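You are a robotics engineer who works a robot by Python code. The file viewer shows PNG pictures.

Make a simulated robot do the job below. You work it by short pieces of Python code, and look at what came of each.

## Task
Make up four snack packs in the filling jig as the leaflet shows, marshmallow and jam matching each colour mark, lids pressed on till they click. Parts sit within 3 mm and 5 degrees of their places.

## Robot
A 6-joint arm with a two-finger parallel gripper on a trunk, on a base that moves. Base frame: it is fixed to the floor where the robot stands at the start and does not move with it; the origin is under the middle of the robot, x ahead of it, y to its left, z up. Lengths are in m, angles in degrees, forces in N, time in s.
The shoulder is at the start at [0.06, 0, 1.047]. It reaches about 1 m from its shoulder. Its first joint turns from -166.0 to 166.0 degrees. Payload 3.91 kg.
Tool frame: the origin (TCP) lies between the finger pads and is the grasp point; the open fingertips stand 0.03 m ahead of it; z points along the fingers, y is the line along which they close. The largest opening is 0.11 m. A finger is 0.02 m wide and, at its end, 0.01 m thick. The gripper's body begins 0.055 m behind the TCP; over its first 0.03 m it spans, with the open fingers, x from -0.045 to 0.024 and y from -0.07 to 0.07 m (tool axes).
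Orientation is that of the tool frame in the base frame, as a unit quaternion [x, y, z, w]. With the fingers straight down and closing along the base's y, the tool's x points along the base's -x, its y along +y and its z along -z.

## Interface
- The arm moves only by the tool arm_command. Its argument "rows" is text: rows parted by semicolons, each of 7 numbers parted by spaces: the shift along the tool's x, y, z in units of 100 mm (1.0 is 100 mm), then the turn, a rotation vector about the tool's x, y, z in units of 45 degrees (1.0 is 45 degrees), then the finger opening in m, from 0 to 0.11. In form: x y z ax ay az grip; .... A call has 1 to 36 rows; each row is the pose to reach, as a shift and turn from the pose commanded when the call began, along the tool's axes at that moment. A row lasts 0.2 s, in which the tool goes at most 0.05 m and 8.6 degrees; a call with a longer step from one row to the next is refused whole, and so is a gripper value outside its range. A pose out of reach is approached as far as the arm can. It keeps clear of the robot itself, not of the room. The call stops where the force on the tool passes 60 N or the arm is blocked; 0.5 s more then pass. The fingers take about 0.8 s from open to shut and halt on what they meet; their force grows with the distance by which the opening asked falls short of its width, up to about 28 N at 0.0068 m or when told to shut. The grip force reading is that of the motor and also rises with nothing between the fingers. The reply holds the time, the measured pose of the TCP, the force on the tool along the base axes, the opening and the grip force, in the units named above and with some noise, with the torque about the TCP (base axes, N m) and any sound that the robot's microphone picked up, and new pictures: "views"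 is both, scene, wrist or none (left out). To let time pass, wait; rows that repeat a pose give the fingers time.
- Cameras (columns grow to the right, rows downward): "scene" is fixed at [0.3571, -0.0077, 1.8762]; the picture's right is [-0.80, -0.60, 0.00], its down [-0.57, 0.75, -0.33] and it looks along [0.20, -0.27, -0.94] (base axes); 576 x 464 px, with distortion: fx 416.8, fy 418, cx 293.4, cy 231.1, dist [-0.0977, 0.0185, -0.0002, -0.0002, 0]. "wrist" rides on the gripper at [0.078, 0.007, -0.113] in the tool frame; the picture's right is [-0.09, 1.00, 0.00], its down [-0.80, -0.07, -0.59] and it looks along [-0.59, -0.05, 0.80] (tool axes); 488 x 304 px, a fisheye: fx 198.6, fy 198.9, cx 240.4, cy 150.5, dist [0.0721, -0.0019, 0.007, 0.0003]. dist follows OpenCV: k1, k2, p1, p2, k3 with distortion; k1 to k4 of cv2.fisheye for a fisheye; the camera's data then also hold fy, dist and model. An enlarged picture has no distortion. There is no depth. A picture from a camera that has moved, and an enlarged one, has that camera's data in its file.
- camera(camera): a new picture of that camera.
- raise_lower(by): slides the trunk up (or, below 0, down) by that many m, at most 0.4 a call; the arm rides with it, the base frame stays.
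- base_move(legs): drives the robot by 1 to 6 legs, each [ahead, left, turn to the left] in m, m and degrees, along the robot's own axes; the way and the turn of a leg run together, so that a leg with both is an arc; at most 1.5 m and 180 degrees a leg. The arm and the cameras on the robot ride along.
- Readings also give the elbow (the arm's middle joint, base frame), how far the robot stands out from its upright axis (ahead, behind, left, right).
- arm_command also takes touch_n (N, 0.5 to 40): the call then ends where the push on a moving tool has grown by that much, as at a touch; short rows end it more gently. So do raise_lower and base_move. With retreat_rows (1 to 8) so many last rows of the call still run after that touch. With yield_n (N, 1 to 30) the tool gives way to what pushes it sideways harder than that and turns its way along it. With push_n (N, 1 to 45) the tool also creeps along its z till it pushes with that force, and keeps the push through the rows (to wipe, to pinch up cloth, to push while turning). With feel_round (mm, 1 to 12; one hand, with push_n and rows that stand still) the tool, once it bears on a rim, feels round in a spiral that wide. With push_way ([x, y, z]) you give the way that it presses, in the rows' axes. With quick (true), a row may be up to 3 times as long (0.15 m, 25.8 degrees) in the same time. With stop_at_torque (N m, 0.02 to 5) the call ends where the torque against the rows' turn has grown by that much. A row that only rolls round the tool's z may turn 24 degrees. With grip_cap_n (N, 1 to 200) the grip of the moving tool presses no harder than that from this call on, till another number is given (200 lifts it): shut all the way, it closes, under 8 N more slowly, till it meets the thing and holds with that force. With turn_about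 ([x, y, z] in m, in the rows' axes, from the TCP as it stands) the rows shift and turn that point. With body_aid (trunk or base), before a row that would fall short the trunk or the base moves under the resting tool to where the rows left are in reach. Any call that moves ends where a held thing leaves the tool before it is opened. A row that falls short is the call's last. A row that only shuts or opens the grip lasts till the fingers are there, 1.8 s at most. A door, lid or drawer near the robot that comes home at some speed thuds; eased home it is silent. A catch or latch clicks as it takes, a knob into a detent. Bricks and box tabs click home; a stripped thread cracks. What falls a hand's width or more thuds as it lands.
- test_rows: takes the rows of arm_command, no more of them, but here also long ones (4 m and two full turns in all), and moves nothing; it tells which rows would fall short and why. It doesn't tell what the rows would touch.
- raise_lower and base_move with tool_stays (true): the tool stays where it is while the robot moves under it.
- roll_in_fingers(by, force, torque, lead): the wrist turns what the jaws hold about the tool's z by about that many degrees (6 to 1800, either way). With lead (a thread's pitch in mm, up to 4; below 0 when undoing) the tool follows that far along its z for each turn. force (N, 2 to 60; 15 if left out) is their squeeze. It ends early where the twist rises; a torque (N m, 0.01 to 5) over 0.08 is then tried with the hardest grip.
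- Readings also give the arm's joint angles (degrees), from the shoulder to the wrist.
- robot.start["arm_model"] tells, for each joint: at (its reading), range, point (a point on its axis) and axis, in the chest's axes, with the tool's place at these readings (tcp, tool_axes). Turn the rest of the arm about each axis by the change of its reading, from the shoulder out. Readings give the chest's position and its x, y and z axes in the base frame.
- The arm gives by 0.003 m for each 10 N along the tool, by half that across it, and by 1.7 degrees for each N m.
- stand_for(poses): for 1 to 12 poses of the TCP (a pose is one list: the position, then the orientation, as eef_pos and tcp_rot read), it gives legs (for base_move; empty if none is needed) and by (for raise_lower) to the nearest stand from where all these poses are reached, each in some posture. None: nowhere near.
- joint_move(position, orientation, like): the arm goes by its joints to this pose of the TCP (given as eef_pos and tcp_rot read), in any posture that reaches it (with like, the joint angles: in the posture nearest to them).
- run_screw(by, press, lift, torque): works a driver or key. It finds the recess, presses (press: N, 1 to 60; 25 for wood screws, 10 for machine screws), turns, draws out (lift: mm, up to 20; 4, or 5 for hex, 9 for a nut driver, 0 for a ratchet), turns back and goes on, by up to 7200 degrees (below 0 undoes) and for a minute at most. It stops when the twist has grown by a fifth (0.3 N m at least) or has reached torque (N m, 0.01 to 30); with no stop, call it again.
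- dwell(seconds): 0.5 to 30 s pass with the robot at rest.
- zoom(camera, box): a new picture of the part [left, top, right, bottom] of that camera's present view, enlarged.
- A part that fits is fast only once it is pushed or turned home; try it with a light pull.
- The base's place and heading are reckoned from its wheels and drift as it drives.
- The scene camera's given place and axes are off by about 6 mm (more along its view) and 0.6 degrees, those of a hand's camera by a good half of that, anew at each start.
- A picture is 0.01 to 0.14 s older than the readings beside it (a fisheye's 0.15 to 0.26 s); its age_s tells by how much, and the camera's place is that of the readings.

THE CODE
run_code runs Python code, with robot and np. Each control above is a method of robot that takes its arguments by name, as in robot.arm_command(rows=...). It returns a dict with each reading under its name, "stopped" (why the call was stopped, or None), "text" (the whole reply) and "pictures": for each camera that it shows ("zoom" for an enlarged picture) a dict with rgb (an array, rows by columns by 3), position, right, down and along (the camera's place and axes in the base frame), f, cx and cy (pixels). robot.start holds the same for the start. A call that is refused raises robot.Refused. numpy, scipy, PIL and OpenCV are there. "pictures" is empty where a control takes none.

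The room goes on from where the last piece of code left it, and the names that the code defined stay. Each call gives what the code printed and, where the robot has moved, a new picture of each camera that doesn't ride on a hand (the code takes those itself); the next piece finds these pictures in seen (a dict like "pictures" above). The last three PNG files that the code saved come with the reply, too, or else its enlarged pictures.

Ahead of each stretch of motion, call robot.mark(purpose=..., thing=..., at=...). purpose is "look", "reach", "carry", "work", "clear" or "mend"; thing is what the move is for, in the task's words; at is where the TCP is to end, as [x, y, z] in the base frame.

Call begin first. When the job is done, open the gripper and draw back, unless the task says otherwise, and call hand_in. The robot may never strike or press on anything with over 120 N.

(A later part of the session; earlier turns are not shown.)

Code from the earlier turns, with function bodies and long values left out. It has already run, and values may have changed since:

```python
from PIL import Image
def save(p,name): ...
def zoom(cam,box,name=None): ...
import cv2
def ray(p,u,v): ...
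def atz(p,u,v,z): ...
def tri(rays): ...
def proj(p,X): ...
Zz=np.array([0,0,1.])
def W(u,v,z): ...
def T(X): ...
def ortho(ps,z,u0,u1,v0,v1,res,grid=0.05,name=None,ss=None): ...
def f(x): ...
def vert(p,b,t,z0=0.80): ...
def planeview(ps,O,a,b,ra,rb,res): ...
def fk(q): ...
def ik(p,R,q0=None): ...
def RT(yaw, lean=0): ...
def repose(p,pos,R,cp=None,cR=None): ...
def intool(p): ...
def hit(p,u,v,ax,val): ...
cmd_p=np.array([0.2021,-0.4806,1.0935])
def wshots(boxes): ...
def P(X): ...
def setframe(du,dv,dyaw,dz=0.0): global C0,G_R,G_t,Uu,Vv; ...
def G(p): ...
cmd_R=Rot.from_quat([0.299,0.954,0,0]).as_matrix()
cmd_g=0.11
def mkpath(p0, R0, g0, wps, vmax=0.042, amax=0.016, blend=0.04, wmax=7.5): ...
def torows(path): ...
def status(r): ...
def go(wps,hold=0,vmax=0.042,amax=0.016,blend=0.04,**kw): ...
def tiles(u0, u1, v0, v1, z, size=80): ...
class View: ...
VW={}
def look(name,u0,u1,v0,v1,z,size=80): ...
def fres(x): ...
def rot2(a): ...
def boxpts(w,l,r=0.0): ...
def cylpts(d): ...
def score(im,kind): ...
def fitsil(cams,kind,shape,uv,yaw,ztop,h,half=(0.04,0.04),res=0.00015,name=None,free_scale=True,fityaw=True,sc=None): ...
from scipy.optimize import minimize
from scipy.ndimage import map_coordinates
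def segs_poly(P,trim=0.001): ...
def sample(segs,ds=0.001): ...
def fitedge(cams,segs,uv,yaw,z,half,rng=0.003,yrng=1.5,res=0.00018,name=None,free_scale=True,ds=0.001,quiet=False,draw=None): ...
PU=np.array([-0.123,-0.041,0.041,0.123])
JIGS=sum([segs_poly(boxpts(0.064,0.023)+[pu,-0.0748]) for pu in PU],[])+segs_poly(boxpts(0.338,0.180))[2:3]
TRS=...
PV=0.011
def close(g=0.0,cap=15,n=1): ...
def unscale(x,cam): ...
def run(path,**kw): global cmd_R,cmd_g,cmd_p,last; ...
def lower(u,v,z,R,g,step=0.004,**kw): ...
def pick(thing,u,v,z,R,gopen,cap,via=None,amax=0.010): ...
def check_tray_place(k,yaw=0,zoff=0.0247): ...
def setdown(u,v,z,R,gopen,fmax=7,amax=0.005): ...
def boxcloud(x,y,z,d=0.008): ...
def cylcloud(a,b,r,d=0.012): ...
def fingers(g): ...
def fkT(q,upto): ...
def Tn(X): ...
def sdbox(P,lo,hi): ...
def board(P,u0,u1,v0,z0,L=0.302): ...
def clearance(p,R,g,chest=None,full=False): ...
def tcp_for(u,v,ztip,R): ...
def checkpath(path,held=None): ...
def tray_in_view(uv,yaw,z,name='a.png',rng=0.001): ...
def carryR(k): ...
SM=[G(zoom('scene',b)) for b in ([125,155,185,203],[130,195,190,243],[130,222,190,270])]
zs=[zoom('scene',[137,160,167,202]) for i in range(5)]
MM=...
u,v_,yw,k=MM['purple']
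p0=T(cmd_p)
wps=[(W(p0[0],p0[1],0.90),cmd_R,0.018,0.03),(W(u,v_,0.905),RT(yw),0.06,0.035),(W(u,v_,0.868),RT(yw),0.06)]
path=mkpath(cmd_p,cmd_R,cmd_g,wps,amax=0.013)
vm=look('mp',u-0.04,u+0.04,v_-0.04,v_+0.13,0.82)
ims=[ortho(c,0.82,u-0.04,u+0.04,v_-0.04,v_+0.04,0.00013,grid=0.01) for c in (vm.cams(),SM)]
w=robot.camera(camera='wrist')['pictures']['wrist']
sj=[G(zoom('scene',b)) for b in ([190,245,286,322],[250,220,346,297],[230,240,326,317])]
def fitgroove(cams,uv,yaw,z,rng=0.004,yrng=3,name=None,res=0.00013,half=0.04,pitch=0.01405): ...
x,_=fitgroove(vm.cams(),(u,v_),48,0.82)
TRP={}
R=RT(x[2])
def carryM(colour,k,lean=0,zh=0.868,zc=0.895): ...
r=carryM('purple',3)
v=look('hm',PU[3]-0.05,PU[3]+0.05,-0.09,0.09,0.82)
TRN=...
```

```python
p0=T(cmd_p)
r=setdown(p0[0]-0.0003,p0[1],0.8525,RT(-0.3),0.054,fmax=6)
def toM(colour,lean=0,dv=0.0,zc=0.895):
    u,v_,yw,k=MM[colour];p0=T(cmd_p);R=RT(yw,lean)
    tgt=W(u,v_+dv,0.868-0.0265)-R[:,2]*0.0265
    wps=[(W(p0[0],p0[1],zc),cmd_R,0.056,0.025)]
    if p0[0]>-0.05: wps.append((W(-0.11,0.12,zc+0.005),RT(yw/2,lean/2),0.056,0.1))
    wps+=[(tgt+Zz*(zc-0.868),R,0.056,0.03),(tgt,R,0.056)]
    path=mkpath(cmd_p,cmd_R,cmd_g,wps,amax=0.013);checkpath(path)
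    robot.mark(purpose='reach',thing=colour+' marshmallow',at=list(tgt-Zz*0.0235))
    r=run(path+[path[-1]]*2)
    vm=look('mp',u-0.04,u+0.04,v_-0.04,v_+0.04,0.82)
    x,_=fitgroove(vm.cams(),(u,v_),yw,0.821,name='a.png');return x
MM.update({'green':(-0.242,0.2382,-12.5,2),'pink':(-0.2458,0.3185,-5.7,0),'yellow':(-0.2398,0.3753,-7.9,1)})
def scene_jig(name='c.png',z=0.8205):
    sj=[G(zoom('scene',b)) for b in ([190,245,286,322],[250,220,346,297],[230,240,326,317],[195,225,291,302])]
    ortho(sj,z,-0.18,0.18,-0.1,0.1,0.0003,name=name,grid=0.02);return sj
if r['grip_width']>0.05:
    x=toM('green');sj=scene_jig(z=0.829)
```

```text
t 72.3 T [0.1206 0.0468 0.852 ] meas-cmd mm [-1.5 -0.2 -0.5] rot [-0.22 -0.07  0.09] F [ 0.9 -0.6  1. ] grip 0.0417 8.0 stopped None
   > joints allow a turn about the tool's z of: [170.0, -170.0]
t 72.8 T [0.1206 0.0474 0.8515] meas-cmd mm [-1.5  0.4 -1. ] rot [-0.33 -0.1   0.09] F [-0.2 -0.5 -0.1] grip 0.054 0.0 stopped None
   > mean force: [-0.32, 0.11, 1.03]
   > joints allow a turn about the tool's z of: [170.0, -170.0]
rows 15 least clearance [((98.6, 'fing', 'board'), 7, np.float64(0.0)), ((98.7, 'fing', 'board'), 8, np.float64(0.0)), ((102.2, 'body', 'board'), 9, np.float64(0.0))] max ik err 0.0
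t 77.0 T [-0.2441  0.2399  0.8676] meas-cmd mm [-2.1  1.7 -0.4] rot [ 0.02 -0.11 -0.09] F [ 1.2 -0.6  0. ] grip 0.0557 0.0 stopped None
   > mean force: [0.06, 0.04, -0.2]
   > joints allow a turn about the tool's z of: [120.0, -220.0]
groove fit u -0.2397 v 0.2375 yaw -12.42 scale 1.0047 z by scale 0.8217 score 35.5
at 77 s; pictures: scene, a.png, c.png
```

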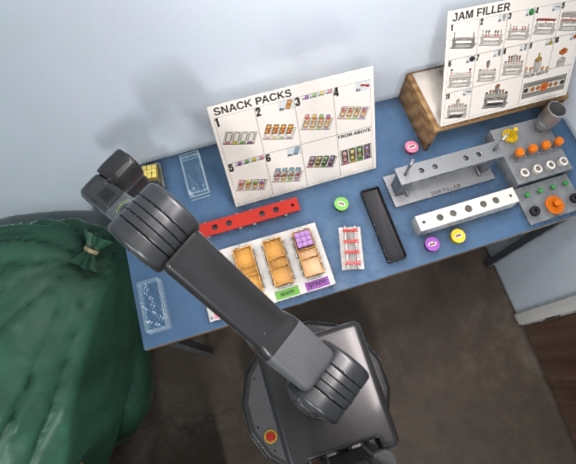

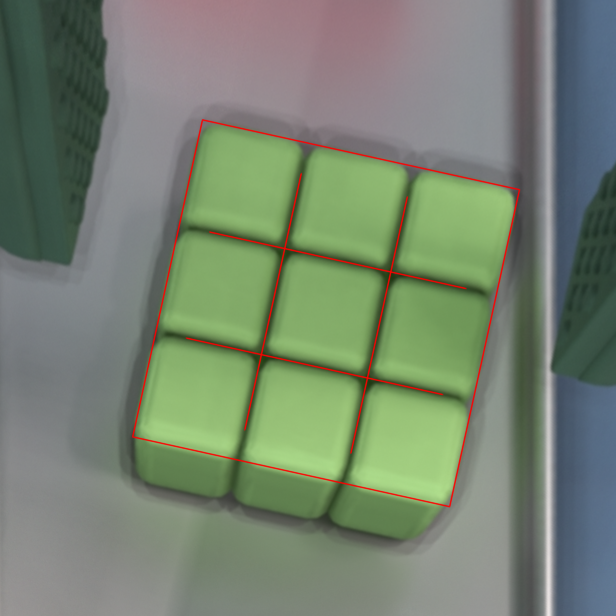

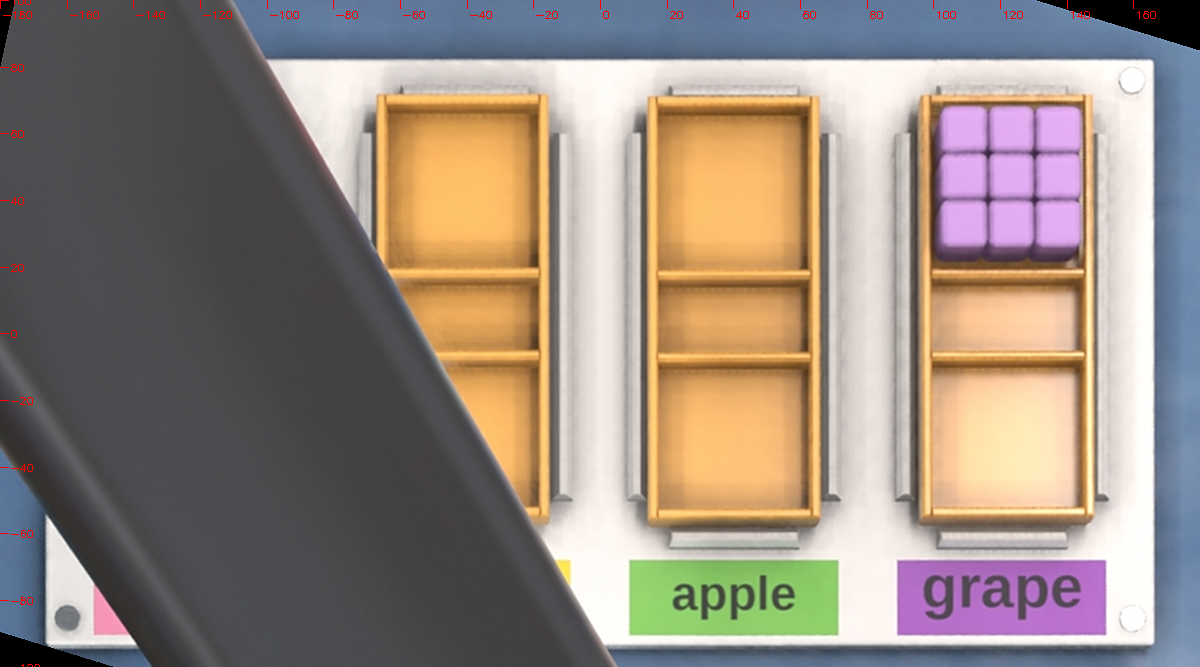

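```python
def fittray(cams,k,z=0.8205,name='b.png',vr=(-0.055,0.012),res=0.00016,div=(0.0109,-0.0136)):
    uv=(PU[k],PV);half=(0.045,0.085);u0,u1,v0,v1=uv[0]-half[0],uv[0]+half[0],uv[1]-half[1],uv[1]+half[1]
    im=ortho(cams,z,u0,u1,v0,v1,res,grid=None);f=cv2.GaussianBlur(im.astype(np.float32),(0,0),0.0003/res)
    ok=cv2.erode(((f[...,0]>f[...,1]*0.97)&(f.sum(2)>60)).astype(np.uint8),np.ones((9,9),np.uint8))
    gx=cv2.Sobel((f[...,0]-f[...,2])/(f.sum(2)+30)*400,cv2.CV_32F,1,0)*ok;gy=cv2.Sobel(f[...,1],cv2.CV_32F,0,1)*ok
    vs=np.arange(vr[0],vr[1],0.001);us=np.arange(-0.02,0.0201,0.001)
    Ls=np.c_[-0.0256+0*vs,vs];Rs=np.c_[0.0256+0*vs,vs];Ds=np.vstack([np.c_[us,0*us+d] for d in div])
    def S(A,P,x):
        Q=(P*x[3])@rot2(x[2]).T+x[:2];return map_coordinates(A,[(v1-Q[:,1])/res,(Q[:,0]-u0)/res],order=1).mean()
    sc=lambda x:S(gx,Ls,x)-S(gx,Rs,x)+2*S(gy,Ds,x)
    b=max((sc(np.array([uv[0]+a,uv[1]+b,0,1])),uv[0]+a,uv[1]+b) for a in np.arange(-.004,.0041,.0004) for b in np.arange(-.004,.0041,.0004))
    x=np.array([b[1],b[2],0,1.]);Sx=np.array([.0003,.0003,.3,.005])
    o=minimize(lambda y:-sc(x+y*Sx),np.zeros(4),method='Nelder-Mead',options=dict(initial_simplex=np.vstack([np.zeros(4),np.eye(4)]),xatol=.01,fatol=1e-4));x=x+o.x*Sx
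    for a,b in segs_poly(boxpts(0.0512,0.127))+[((-0.022,d),(0.022,d)) for d in div]:
        A=(np.array([a,b])*x[3])@rot2(x[2]).T+x[:2];A=np.round(np.c_[(A[:,0]-u0)/res,(v1-A[:,1])/res]*16).astype(int)
        cv2.line(im,tuple(map(int,A[0])),tuple(map(int,A[1])),(255,0,0),1,cv2.LINE_AA,4)
    if name: Image.fromarray(im).save(name)
    c=T(cams[0]['position']);ctr=unscale(x,cams[0]);zr=c[2]-(c[2]-z)/x[3]
    print('tray %d: centre'%k,ctr,'yaw %.2f scale %.4f rim z %.4f'%(x[2],x[3],zr));return ctr,x[2],zr
print(fittray(VW['hm'].cams(),3,name=None))
def checkM(k):
    v=look('hm',PU[k]-0.05,PU[k]+0.05,-0.09,0.10,0.82);c=v.cams()[0]
    tip=T(cmd_p+cmd_R[:,2]*0.023)
    xm,_=fitgroove(v.cams(),tip[:2],0,tip[2],name='a.png',rng=0.008)
    ctr,yw,zr=fittray(v.cams(),k)
    tg=ctr+rot2(yw)@[0,0.036];d=tg-xm[:2];print('shift mm',d*1000,'dyaw',yw-xm[2]);return d,yw-xm[2],zr
r=pick('green marshmallow',x[0],x[1],0.8445,RT(x[2]),0.054,8,amax=0.007)
assert 0.036<r['grip_width']<0.045
r=carryM('green',2)
d,dy,zr=checkM(2)
```

```text
tray 3: centre [0.1219 0.0104] yaw -0.38 scale 1.0133 rim z 0.8226
(array([0.1219, 0.0104]), np.float64(-0.37720545363445046), np.float64(0.8226155807909071))
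t 79.4 T [-0.2411  0.2387  0.843 ] meas-cmd mm [-1.4  1.2 -1.5] rot [-0.36  0.05 -0.28] F [-0.1 -0.1  0.4] grip 0.0417 8.1 stopped None
   > joints allow a turn about the tool's z of: [120.0, -220.0]
rows 14 least clearance [((100.2, 'body', 'board'), 5, np.float64(0.0)), ((102.0, 'body', 'board'), 6, np.float64(0.0)), ((106.8, 'body', 'board'), 4, np.float64(0.0))] max ik err 0.0
t 83.6 T [0.0384 0.0479 0.8666] meas-cmd mm [-2.   0.9 -1.4] rot [-0.08 -0.14 -0.32] F [-0.3  0.4 -0.4] grip 0.0417 7.8 stopped None
   > mean force: [0.07, -0.1, -0.12]
   > joints allow a turn about the tool's z of: [160.0, -180.0]
groove fit u 0.0404 v 0.0469 yaw -0.25 scale 1.0070 z by scale 0.8459 score 29.7
tray 2: centre [0.0394 0.0094] yaw 0.24 scale 1.0162 rim z 0.8231
shift mm [-1.1932 -1.4992] dyaw 0.49615154760183666
at 84 s; pictures: scene, a.png, b.png
```

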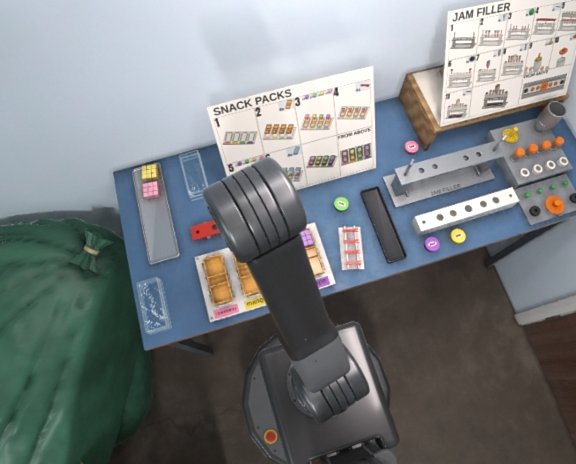

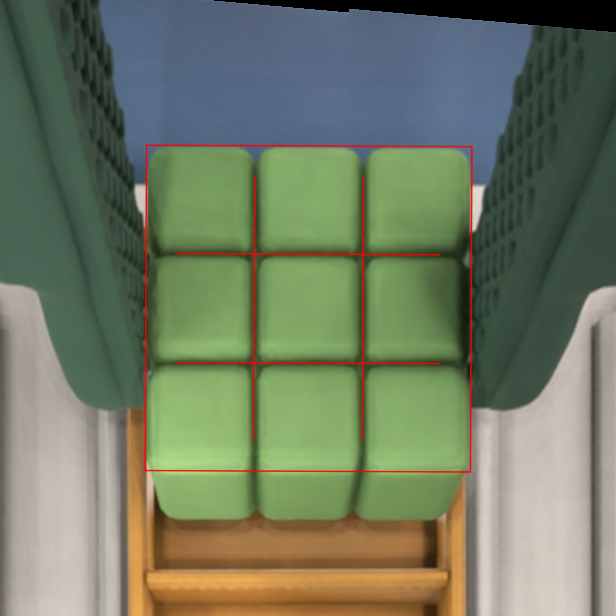

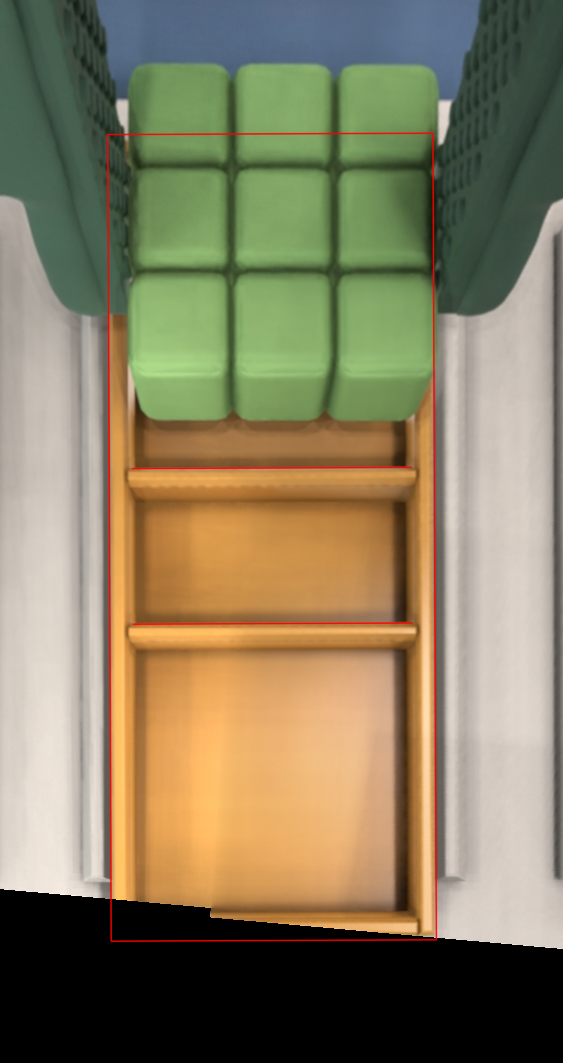

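```python
p0=T(cmd_p)
r=setdown(p0[0]+d[0],p0[1]+d[1]+0.0005,0.8527,RT(0.3),0.054,fmax=6)
if r['grip_width']>0.05:
    x=toM('pink');sj=scene_jig(z=0.829)
    vy=look('my',-0.29,-0.19,0.34,0.43,0.82);o=ortho(vy.cams(),0.80,-0.31,-0.18,0.30,0.45,0.0002,name='b.png',grid=0.01)
    for lean,dv in ((10,-0.006),(12,-0.004),(15,0),(15,-0.004)):
        R=RT(-7.9,lean);print(lean,dv,clearance(W(-0.239,0.3753+dv,0.818)-R[:,2]*0.0265,R,0.056))
```

```text
t 84.8 T [0.0364 0.0461 0.8523] meas-cmd mm [-2.8  0.1 -0.4] rot [-0.11 -0.03 -0.15] F [-0.1  0.4  1.9] grip 0.0417 7.5 stopped None
   > joints allow a turn about the tool's z of: [160.0, -180.0]
t 85.3 T [0.0388 0.0459 0.8519] meas-cmd mm [-0.5 -0.1 -0.8] rot [-0.22 -0.07 -0.15] F [0.8 0.4 0.2] grip 0.0538 0.2 stopped None
   > mean force: [0.15, -0.38, 1.26]
   > joints allow a turn about the tool's z of: [160.0, -180.0]
rows 14 least clearance [((35.0, 'hous', 'wall'), 13, np.float64(0.0)), ((35.1, 'hous', 'wall'), 12, np.float64(0.0)), ((42.8, 'hous', 'wall'), 11, np.float64(0.0))] max ik err 0.0
t 89.0 T [-0.2479  0.3206  0.8679] meas-cmd mm [-2.1  2.1 -0.1] rot [-0.08 -0.14  0.05] F [ 0.2 -0.5 -0.3] grip 0.056 0.1 stopped None
   > mean force: [-0.14, -0.36, -0.09]
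   > joints allow a turn about the tool's z of: [130.0, -210.0]
groove fit u -0.2444 v 0.3184 yaw -5.81 scale 1.0028 z by scale 0.8215 score 42.1
10 -0.006 ([(11.4, 'body', 'wall'), (23.4, 'hous', 'wall'), (32.1, 'neck', 'wall')], array([-31.,  71.,   0.,  43.,  -7.,  58.,  42.]), np.float64(0.0))
12 -0.004 ([(12.5, 'body', 'wall'), (28.8, 'hous', 'wall'), (31.1, 'fing', 'wall')], array([-31.,  71.,   0.,  45.,  -9.,  56.,  43.]), np.float64(0.0))
15 0 ([(13.1, 'body', 'wall'), (27.0, 'fing', 'wall'), (35.9, 'hous', 'wall')], array([-31.,  70.,   0.,  47., -12.,  52.,  46.]), np.float64(0.0))
15 -0.004 ([(17.1, 'body', 'wall'), (31.0, 'fing', 'wall'), (39.8, 'hous', 'wall')], array([-32.,  70.,   0.,  48., -12.,  51.,  46.]), np.float64(0.0))
at 89 s; pictures: scene, a.png, c.png, b.png
```

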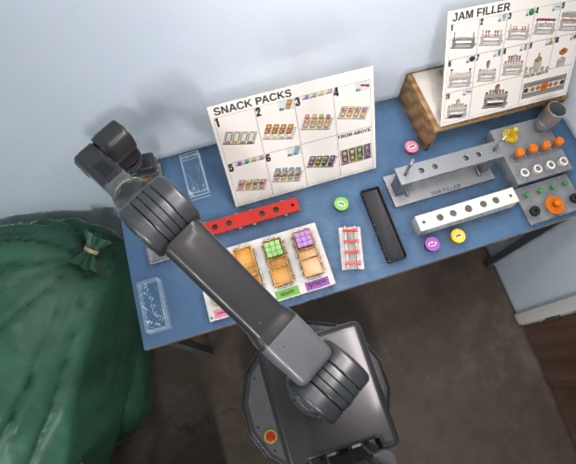

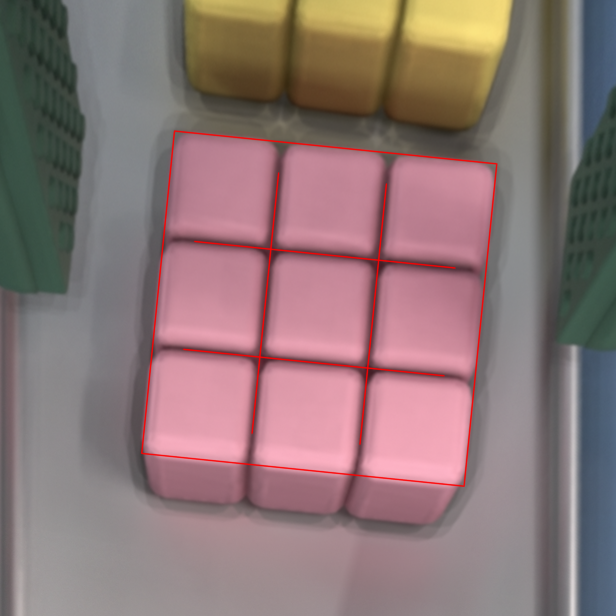

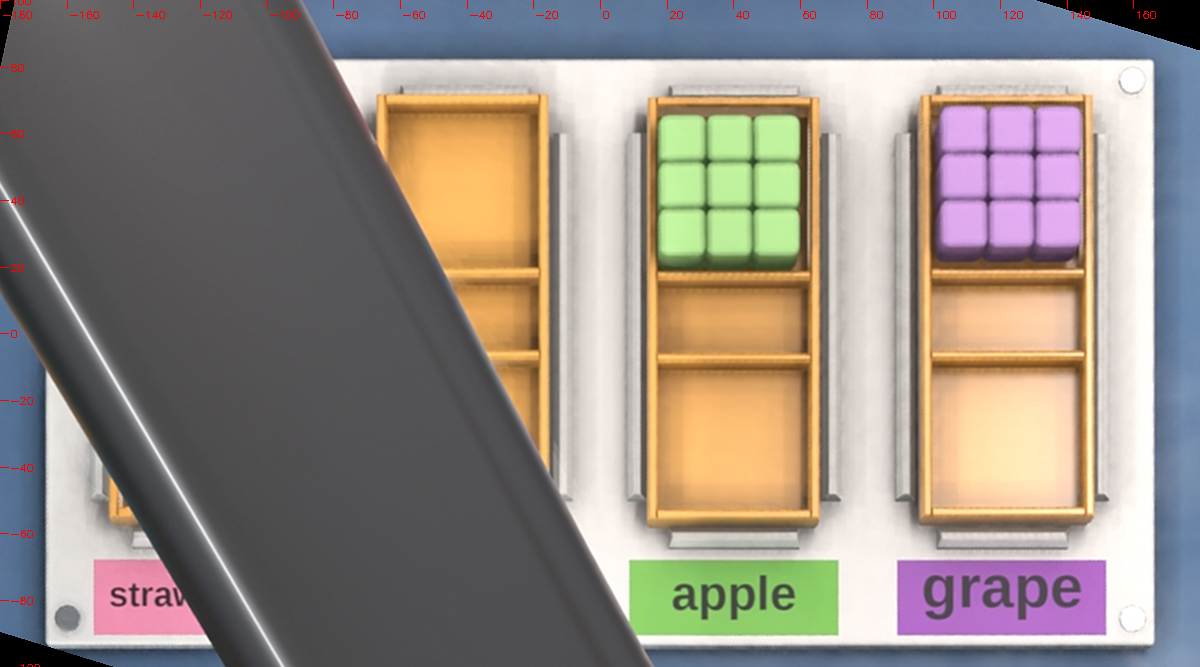

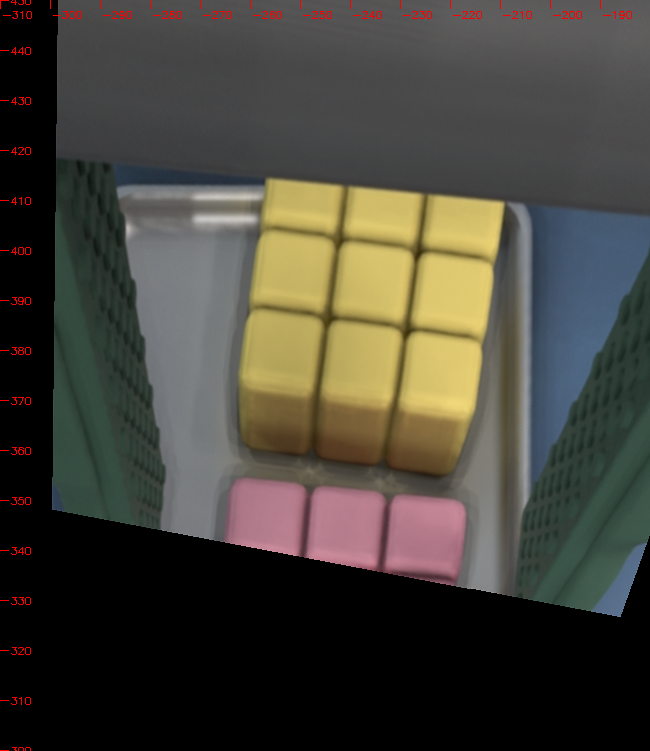

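```python
sj=[G(zoom('scene',b)) for b in ([255,222,335,286],[255,222,335,286],[255,250,335,314],[235,235,315,299])]
xj,_=fitedge(sj,JIGS[8:16]+[((0.169,-0.09),(0.169,0.09)),((-0.0,0.09),(0.169,0.09))],(0,0),0,0.8065,(0.18,0.1),res=0.00025,rng=0.001,yrng=0.5,free_scale=False)
for k in (2,3):
    xm,_=fitgroove(sj,(PU[k],0.047),0,0.829)
    xt,_=fitedge(sj,TRS,(PU[k],PV),0,0.8205,(0.04,0.08),rng=0.001,yrng=0.5,free_scale=False,name='ab'[k-2]+'.png',res=0.00016)
    print(k,'vs tray',(xm[:2]-xt[:2]-rot2(xt[2])@[0,0.036])*1000,'vs jig',(xm[:2]-[PU[k],0.047])*1000)
```

```text
edge fit u 0.0003 v 0.0001 yaw -0.03 scale 1.0000 score 19.6
groove fit u 0.0387 v 0.0449 yaw 0.00 scale 0.9993 z by scale 0.8282 score 38.8
edge fit u 0.0406 v 0.0098 yaw -0.20 scale 1.0000 score 10.8
2 vs tray [-2.0193 -0.9161] vs jig [-2.2999 -2.1201]
groove fit u 0.1232 v 0.0475 yaw -0.00 scale 0.9993 z by scale 0.8282 score 40.6
edge fit u 0.1231 v 0.0112 yaw 0.62 scale 1.0000 score 11.0
3 vs tray [0.418 0.258] vs jig [0.1698 0.4799]
at 89 s; pictures: a.png, b.png
```

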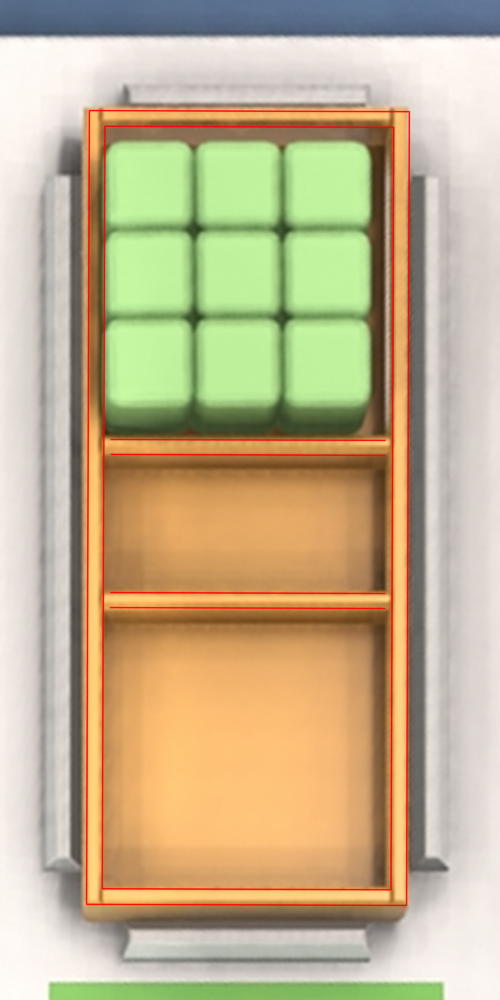

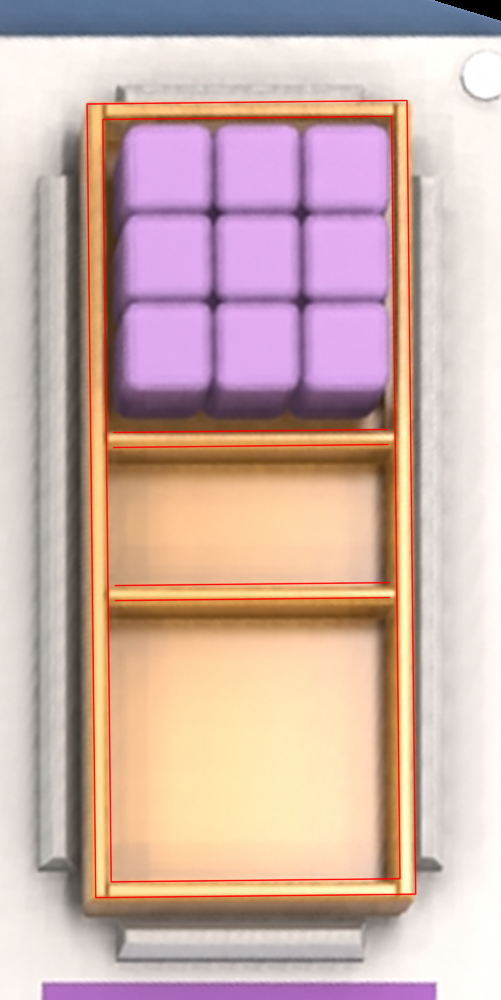

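```python
r=pick('pink marshmallow',x[0],x[1],0.8445,RT(x[2]),0.054,8,amax=0.007)
assert 0.036<r['grip_width']<0.045
r=carryM('pink',0)
d,dy,zr=checkM(0)
```

```text
t 91.4 T [-0.245   0.3189  0.8447] meas-cmd mm [-0.7  0.5  0.2] rot [-0.08 -0.14  0.16] F [-0.   0.2  1.3] grip 0.0419 8.2 stopped None
   > joints allow a turn about the tool's z of: [130.0, -210.0]
rows 12 least clearance [((35.1, 'hous', 'wall'), 0, np.float64(0.0)), ((35.7, 'hous', 'wall'), 1, np.float64(0.0)), ((54.8, 'hous', 'wall'), 2, np.float64(0.0))] max ik err 0.0
t 94.3 T [-0.1242  0.0467  0.868 ] meas-cmd mm [-0.6 -0.3  0. ] rot [-0.03  0.11  0.15] F [-0.2  0.2 -0.6] grip 0.0419 7.6 stopped None
   > mean force: [-0.02, 0.15, -0.46]
   > joints allow a turn about the tool's z of: [130.0, -210.0]
groove fit u -0.1236 v 0.0466 yaw 0.00 scale 0.9993 z by scale 0.8449 score 35.8
tray 0: centre [-0.1228  0.011 ] yaw 0.00 scale 1.0094 rim z 0.8220
shift mm [0.7144 0.4202] dyaw -0.0006417372488202674
at 94 s; pictures: scene, a.png, b.png
```

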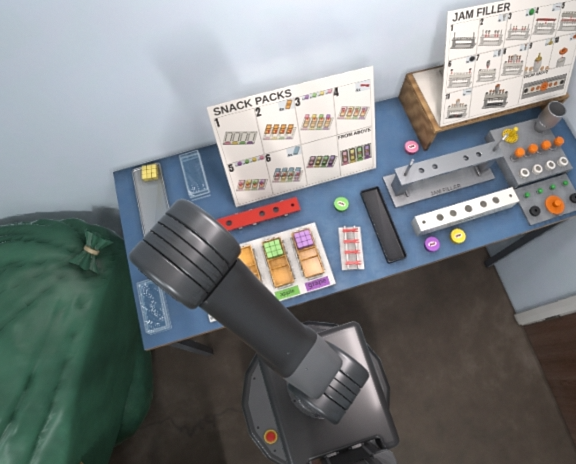

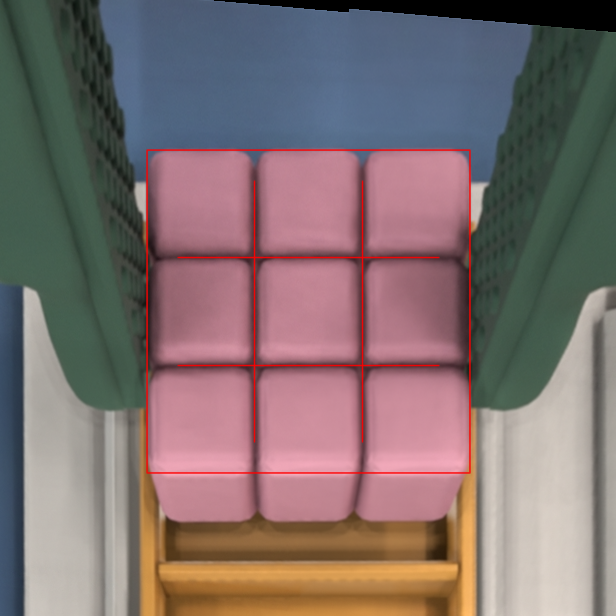

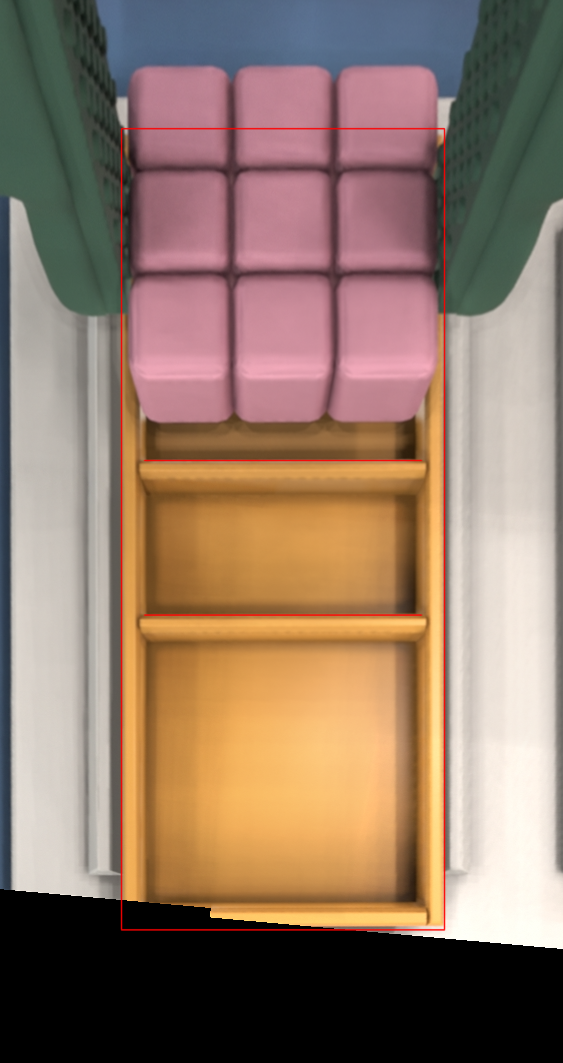

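```python
p0=T(cmd_p)
u,v_=p0[0]+0.0005,p0[1]+0.0005
r=go([(W(u,v_,0.862),RT(0),0),(W(u,v_,0.8533),RT(0),0)],amax=0.005,blend=0.003,hold=1)
d,dy,zr=checkM(0)
```

```text
t 95.5 T [-0.1228  0.0474  0.8536] meas-cmd mm [ 0.3 -0.1  0.3] rot [0.   0.   0.04] F [-0.4 -0.4 -0.4] grip 0.0419 8.0 stopped None
   > joints allow a turn about the tool's z of: [130.0, -210.0]
groove fit u -0.1231 v 0.0471 yaw 0.00 scale 0.9993 z by scale 0.8302 score 35.2
tray 0: centre [-0.123  0.011] yaw -0.31 scale 1.0083 rim z 0.8217
shift mm [ 0.2407 -0.0835] dyaw -0.3138772827567197
at 96 s; pictures: scene, a.png, b.png
```

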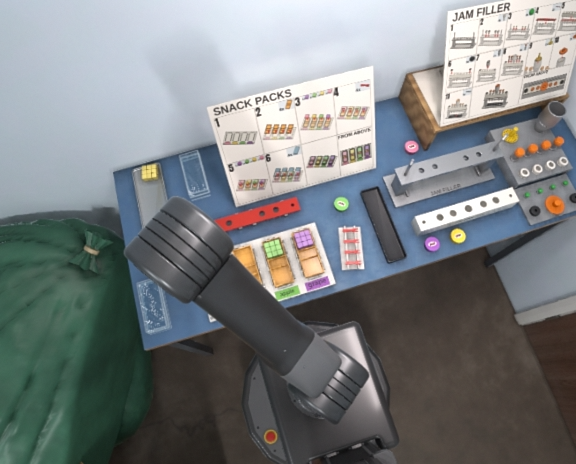

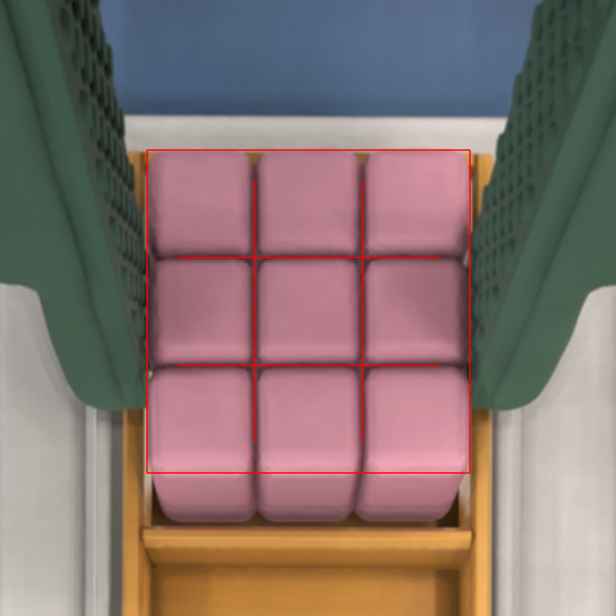

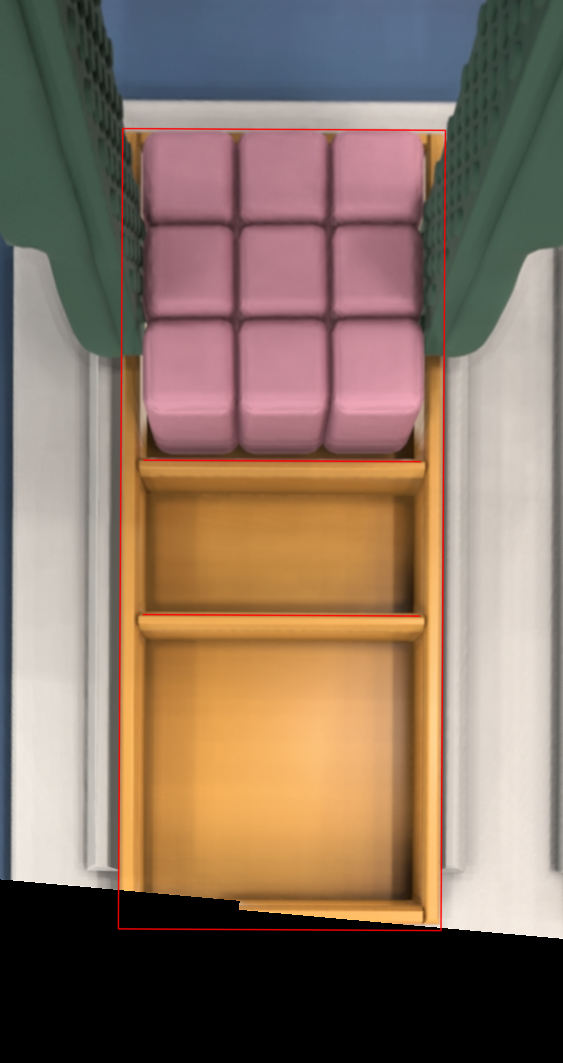

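```python
robot.mark(purpose='clear',thing='pink marshmallow',at=list(cmd_p))
r=run([(cmd_p-Zz*0.0005,cmd_R,0),(cmd_p-Zz*0.0005,cmd_R,0.054)])
MM['yellow']=(-0.2385,0.3753,-7.9,1)
x=toM('yellow',lean=12,dv=-0.004)
zz=zoom('scene',[70,110,190,206],'b.png')
```

```text
t 96.4 T [-0.125   0.0486  0.8538] meas-cmd mm [-1.9  1.1  1. ] rot [ 0.03 -0.11  0.04] F [0.5 0.3 0.2] grip 0.054 0.2 stopped None
   > joints allow a turn about the tool's z of: [130.0, -210.0]
rows 13 least clearance [((12.5, 'body', 'wall'), 12, np.float64(0.0)), ((12.6, 'body', 'wall'), 11, np.float64(0.0)), ((20.1, 'body', 'wall'), 10, np.float64(0.0))] max ik err 0.0
t 99.5 T [-0.24    0.3666  0.8673] meas-cmd mm [-0.8  0.8 -0.1] rot [-0.18  0.06  0.05] F [ 0.3 -0.2 -0.9] grip 0.0559 0.1 stopped None
   > mean force: [0.04, -0.37, 0.01]
   > joints allow a turn about the tool's z of: [130.0, -210.0]
groove fit u -0.2393 v 0.3756 yaw -8.03 scale 1.0024 z by scale 0.8213 score 35.2
at 100 s; pictures: scene, a.png, b.png
```

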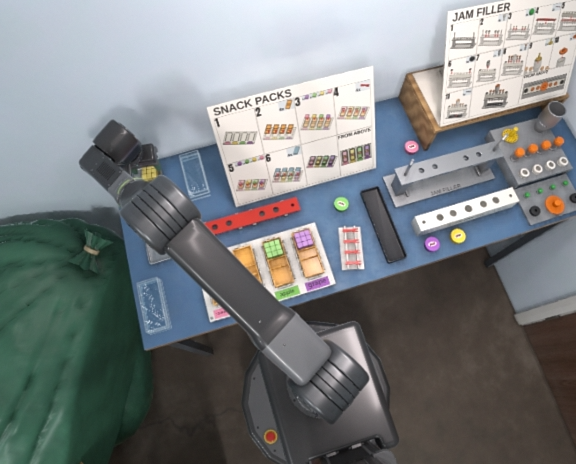

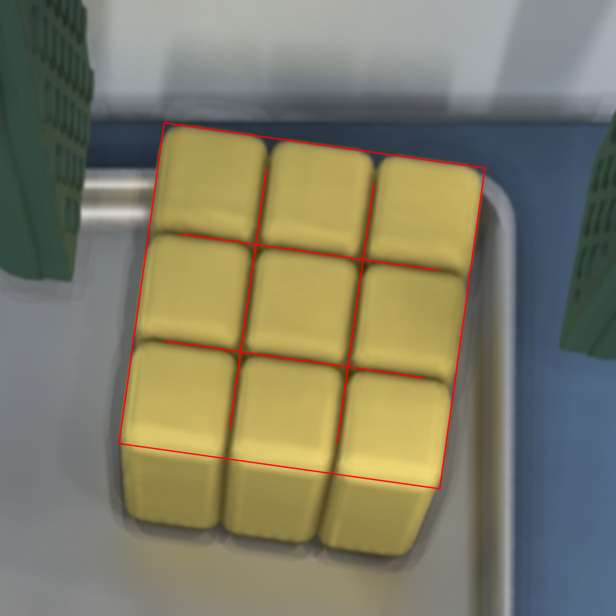

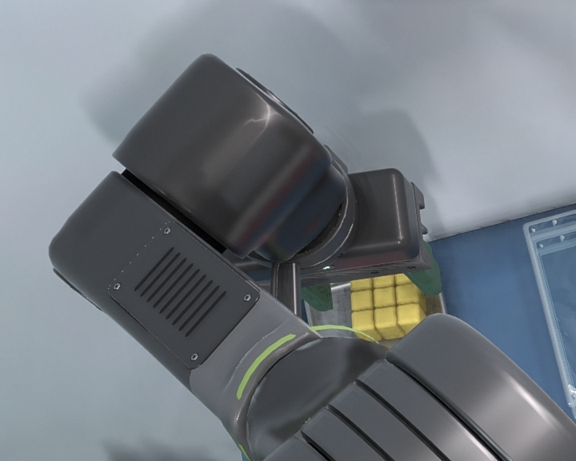

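```python
R=RT(x[2],12);g=x[:2]+rot2(x[2])@[0,-0.004];pt=T(W(g[0],g[1],0.820)-R[:,2]*0.0265)
r=pick('yellow marshmallow',*pt,R,0.054,8,amax=0.007)
assert 0.036<r['grip_width']<0.045
inhand=cmd_R.T@(W(x[0],x[1],0.8213)-cmd_p);print(inhand)
p0=T(cmd_p);R=RT(0,12);tgt=W(PU[1]-0.0003,PV+0.036,0.8445)-R@inhand
wps=[(W(p0[0],p0[1]-0.004,0.895),cmd_R,0,0.03),(tgt+Zz*0.028,R,0,0.03),(tgt,R,0)]
path=mkpath(cmd_p,cmd_R,0,wps,vmax=0.04,amax=0.012);checkpath(path)
robot.mark(purpose='carry',thing='yellow marshmallow to its tray',at=list(tgt-Zz*0.015))
r=run(path+[path[-1]]*2)
def checkM2(k):
    v=look('hm',PU[k]-0.05,PU[k]+0.05,-0.09,0.10,0.82);c=v.cams()[0]
    tip=T(cmd_p+cmd_R@inhand)
    xm,_=fitgroove(v.cams(),tip[:2],0,tip[2],name='a.png',rng=0.004)
    ctr,yw,zr=fittray(v.cams(),k)
    tg=ctr+rot2(yw)@[0,0.036];d=tg-xm[:2];print('shift mm',d*1000,'dyaw',yw-xm[2]);return d,yw-xm[2],zr
d,dy,zr=checkM2(1)
```

```text
t 102.0 T [-0.2439  0.3671  0.8445] meas-cmd mm [-3.2  0.9 -1.4] rot [-0.15 -0.06  0.17] F [ 0.1 -0.7  0.1] grip 0.0419 7.3 stopped None
   > joints allow a turn about the tool's z of: [130.0, -210.0]
[-0.0042 -0.      0.0261]
rows 15 least clearance [((12.6, 'body', 'wall'), 0, np.float64(0.0)), ((14.6, 'body', 'wall'), 1, np.float64(0.0)), ((31.3, 'body', 'wall'), 2, np.float64(0.0))] max ik err 0.0
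t 106.3 T [-0.0435  0.0366  0.8684] meas-cmd mm [-2.2 -0.9 -0.7] rot [-0.3   0.25  0.22] F [-0.4  0.3 -0.8] grip 0.0419 7.8 stopped None
   > mean force: [0.31, -0.02, -0.32]
   > joints allow a turn about the tool's z of: [110.0, -270.0]
groove fit u -0.0412 v 0.0478 yaw -0.00 scale 1.0086 z by scale 0.8455 score 33.4
tray 1: centre [-0.0425  0.0112] yaw -0.21 scale 1.0116 rim z 0.8221
shift mm [-1.1575 -0.5892] dyaw -0.204537393439813
at 106 s; pictures: scene, a.png, b.png
```

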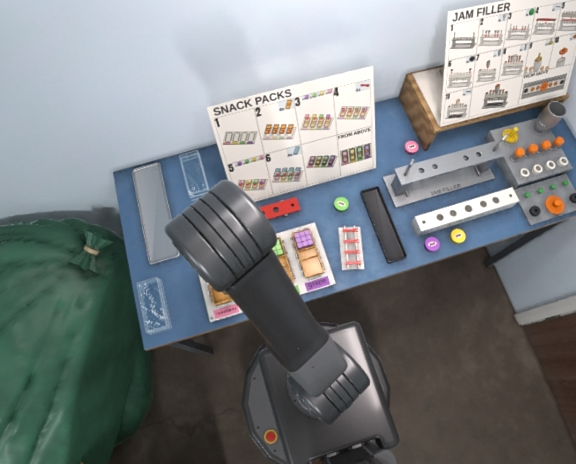

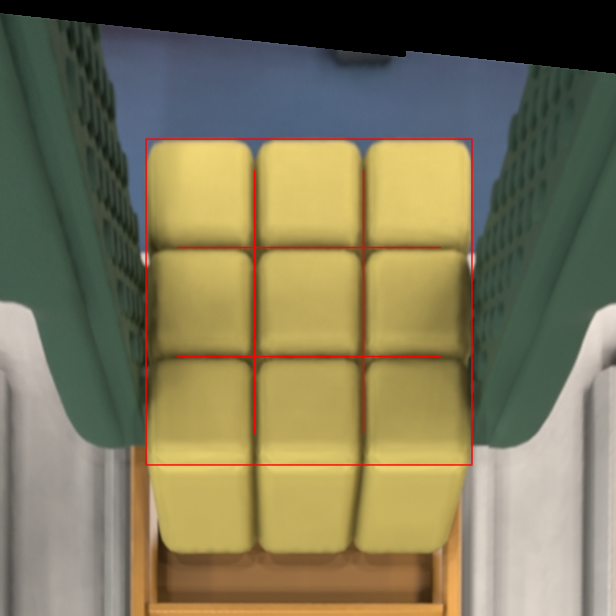

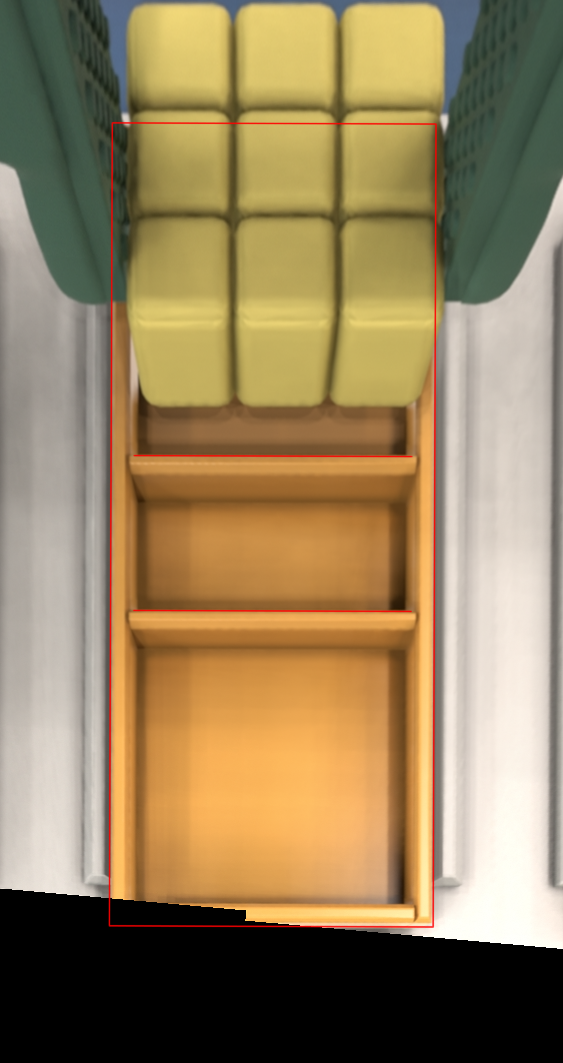

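```python
p0=T(cmd_p);R=cmd_R.copy()
u,v_=p0[0]-0.0005,p0[1]
r=go([(W(u,v_,p0[2]-0.005),R,0),(W(u,v_,p0[2]-0.0143),R,0)],amax=0.005,blend=0.003,hold=1)
d,dy,zr=checkM2(1)
```

```text
t 107.4 T [-0.0428  0.0383  0.855 ] meas-cmd mm [-1.   0.9  0.2] rot [-0.09 -0.04  0.19] F [-0.4 -0.1  0.2] grip 0.0419 7.7 stopped None
   > joints allow a turn about the tool's z of: [60.0, -300.0]
groove fit u -0.0417 v 0.0479 yaw -0.00 scale 1.0085 z by scale 0.8312 score 35.6
tray 1: centre [-0.0421  0.0096] yaw -0.00 scale 1.0031 rim z 0.8209
shift mm [-0.3968 -2.3623] dyaw 9.298819374985917e-05
at 107 s; pictures: scene, a.png, b.png
```

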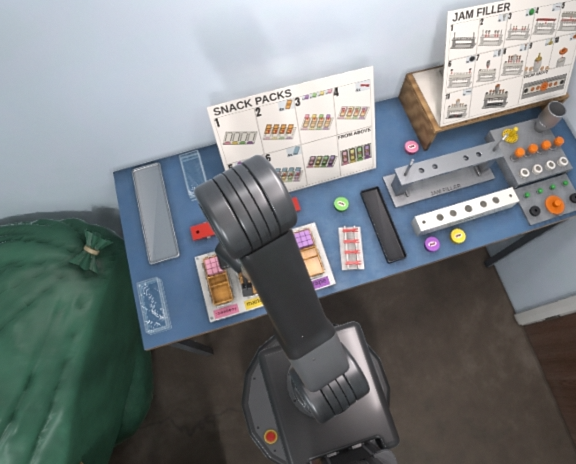

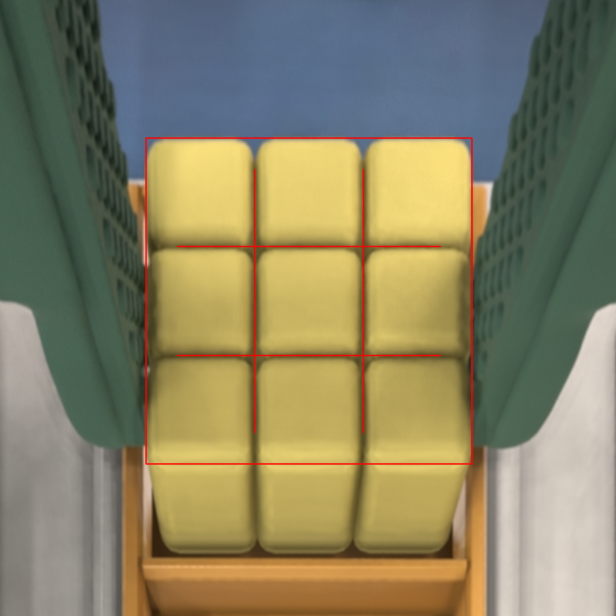

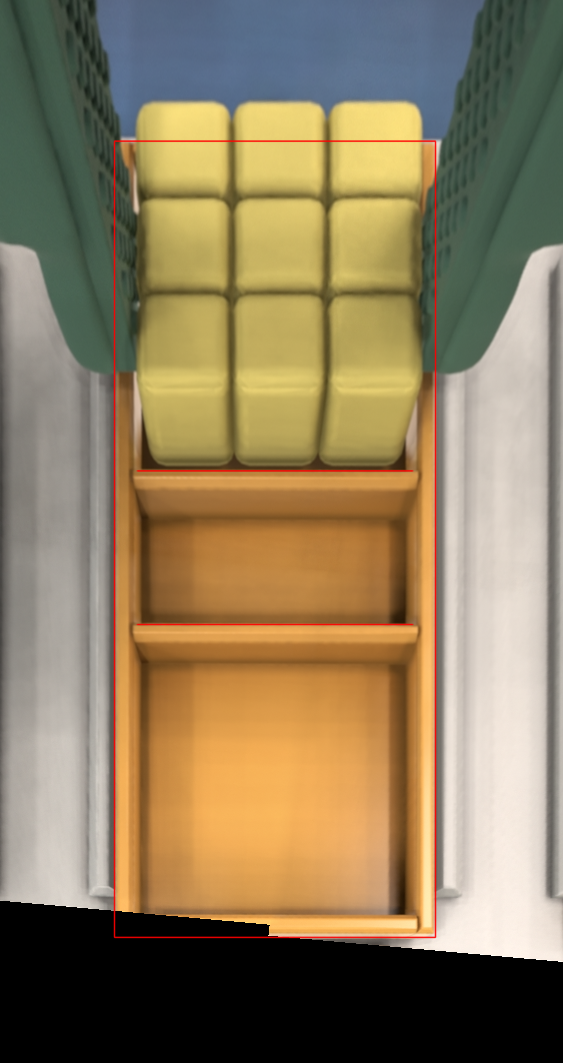

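```python
p0=T(cmd_p);R=cmd_R.copy()
pa=W(p0[0]-0.0002,p0[1]-0.0017,p0[2]);pb=pa-Zz*0.0008
r=run([(pa,R,0),(pb,R,0),(pb,R,0.054)])
robot.mark(purpose='mend',thing='green marshmallow (2-3 mm off centre)',at=list(W(0.0387,0.045,0.8525)))
p0=T(cmd_p)
r=go([(W(p0[0],p0[1],0.882),R,0.054),(W(0.0385,0.045,0.882),RT(0),0.054),(W(0.0385,0.045,0.8533),RT(0),0.054)],amax=0.010,blend=0.016,hold=2)
inhand=np.array([0,0,0.023]);d,dy,zr=checkM2(2)
v=look('hy',PU[1]-0.04,PU[1]+0.04,-0.09,0.09,0.82);o=ortho(v.cams(),0.83,-0.09,0.01,-0.06,0.09,0.00018,name='c.png',grid=0.01)
```

```text
t 108.5 T [-0.043   0.0371  0.8542] meas-cmd mm [-1.   1.3  0.2] rot [-0.2  -0.05 -0.03] F [ 0.3 -0.1  0. ] grip 0.0539 0.2 stopped None
   > joints allow a turn about the tool's z of: [50.0, -300.0]
t 109.2 T [-0.0426  0.0361  0.8619] meas-cmd mm [-81.1  -8.9   8.6] rot [11.73  0.17  0.2 ] F [-0.6  0.2 -0.7] grip 0.0539 0.1 stopped None
   > out of reach, approached as far as the arm can: row 2 (row 2: the arm can't take that pose from this posture; short by 0.013 m and 0.0 degrees)
   > joints allow a turn about the tool's z of: [90.0, -280.0]
groove fit u 0.0386 v 0.0418 yaw -0.00 scale 0.8698 z by scale 0.8098 score 28.1
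tray 2: centre [0.0387 0.0106] yaw -1.57 scale 0.9905 rim z 0.8191
shift mm [1.066  4.7392] dyaw -1.5697187165422481
at 109 s; pictures: scene, a.png, b.png, c.png
```

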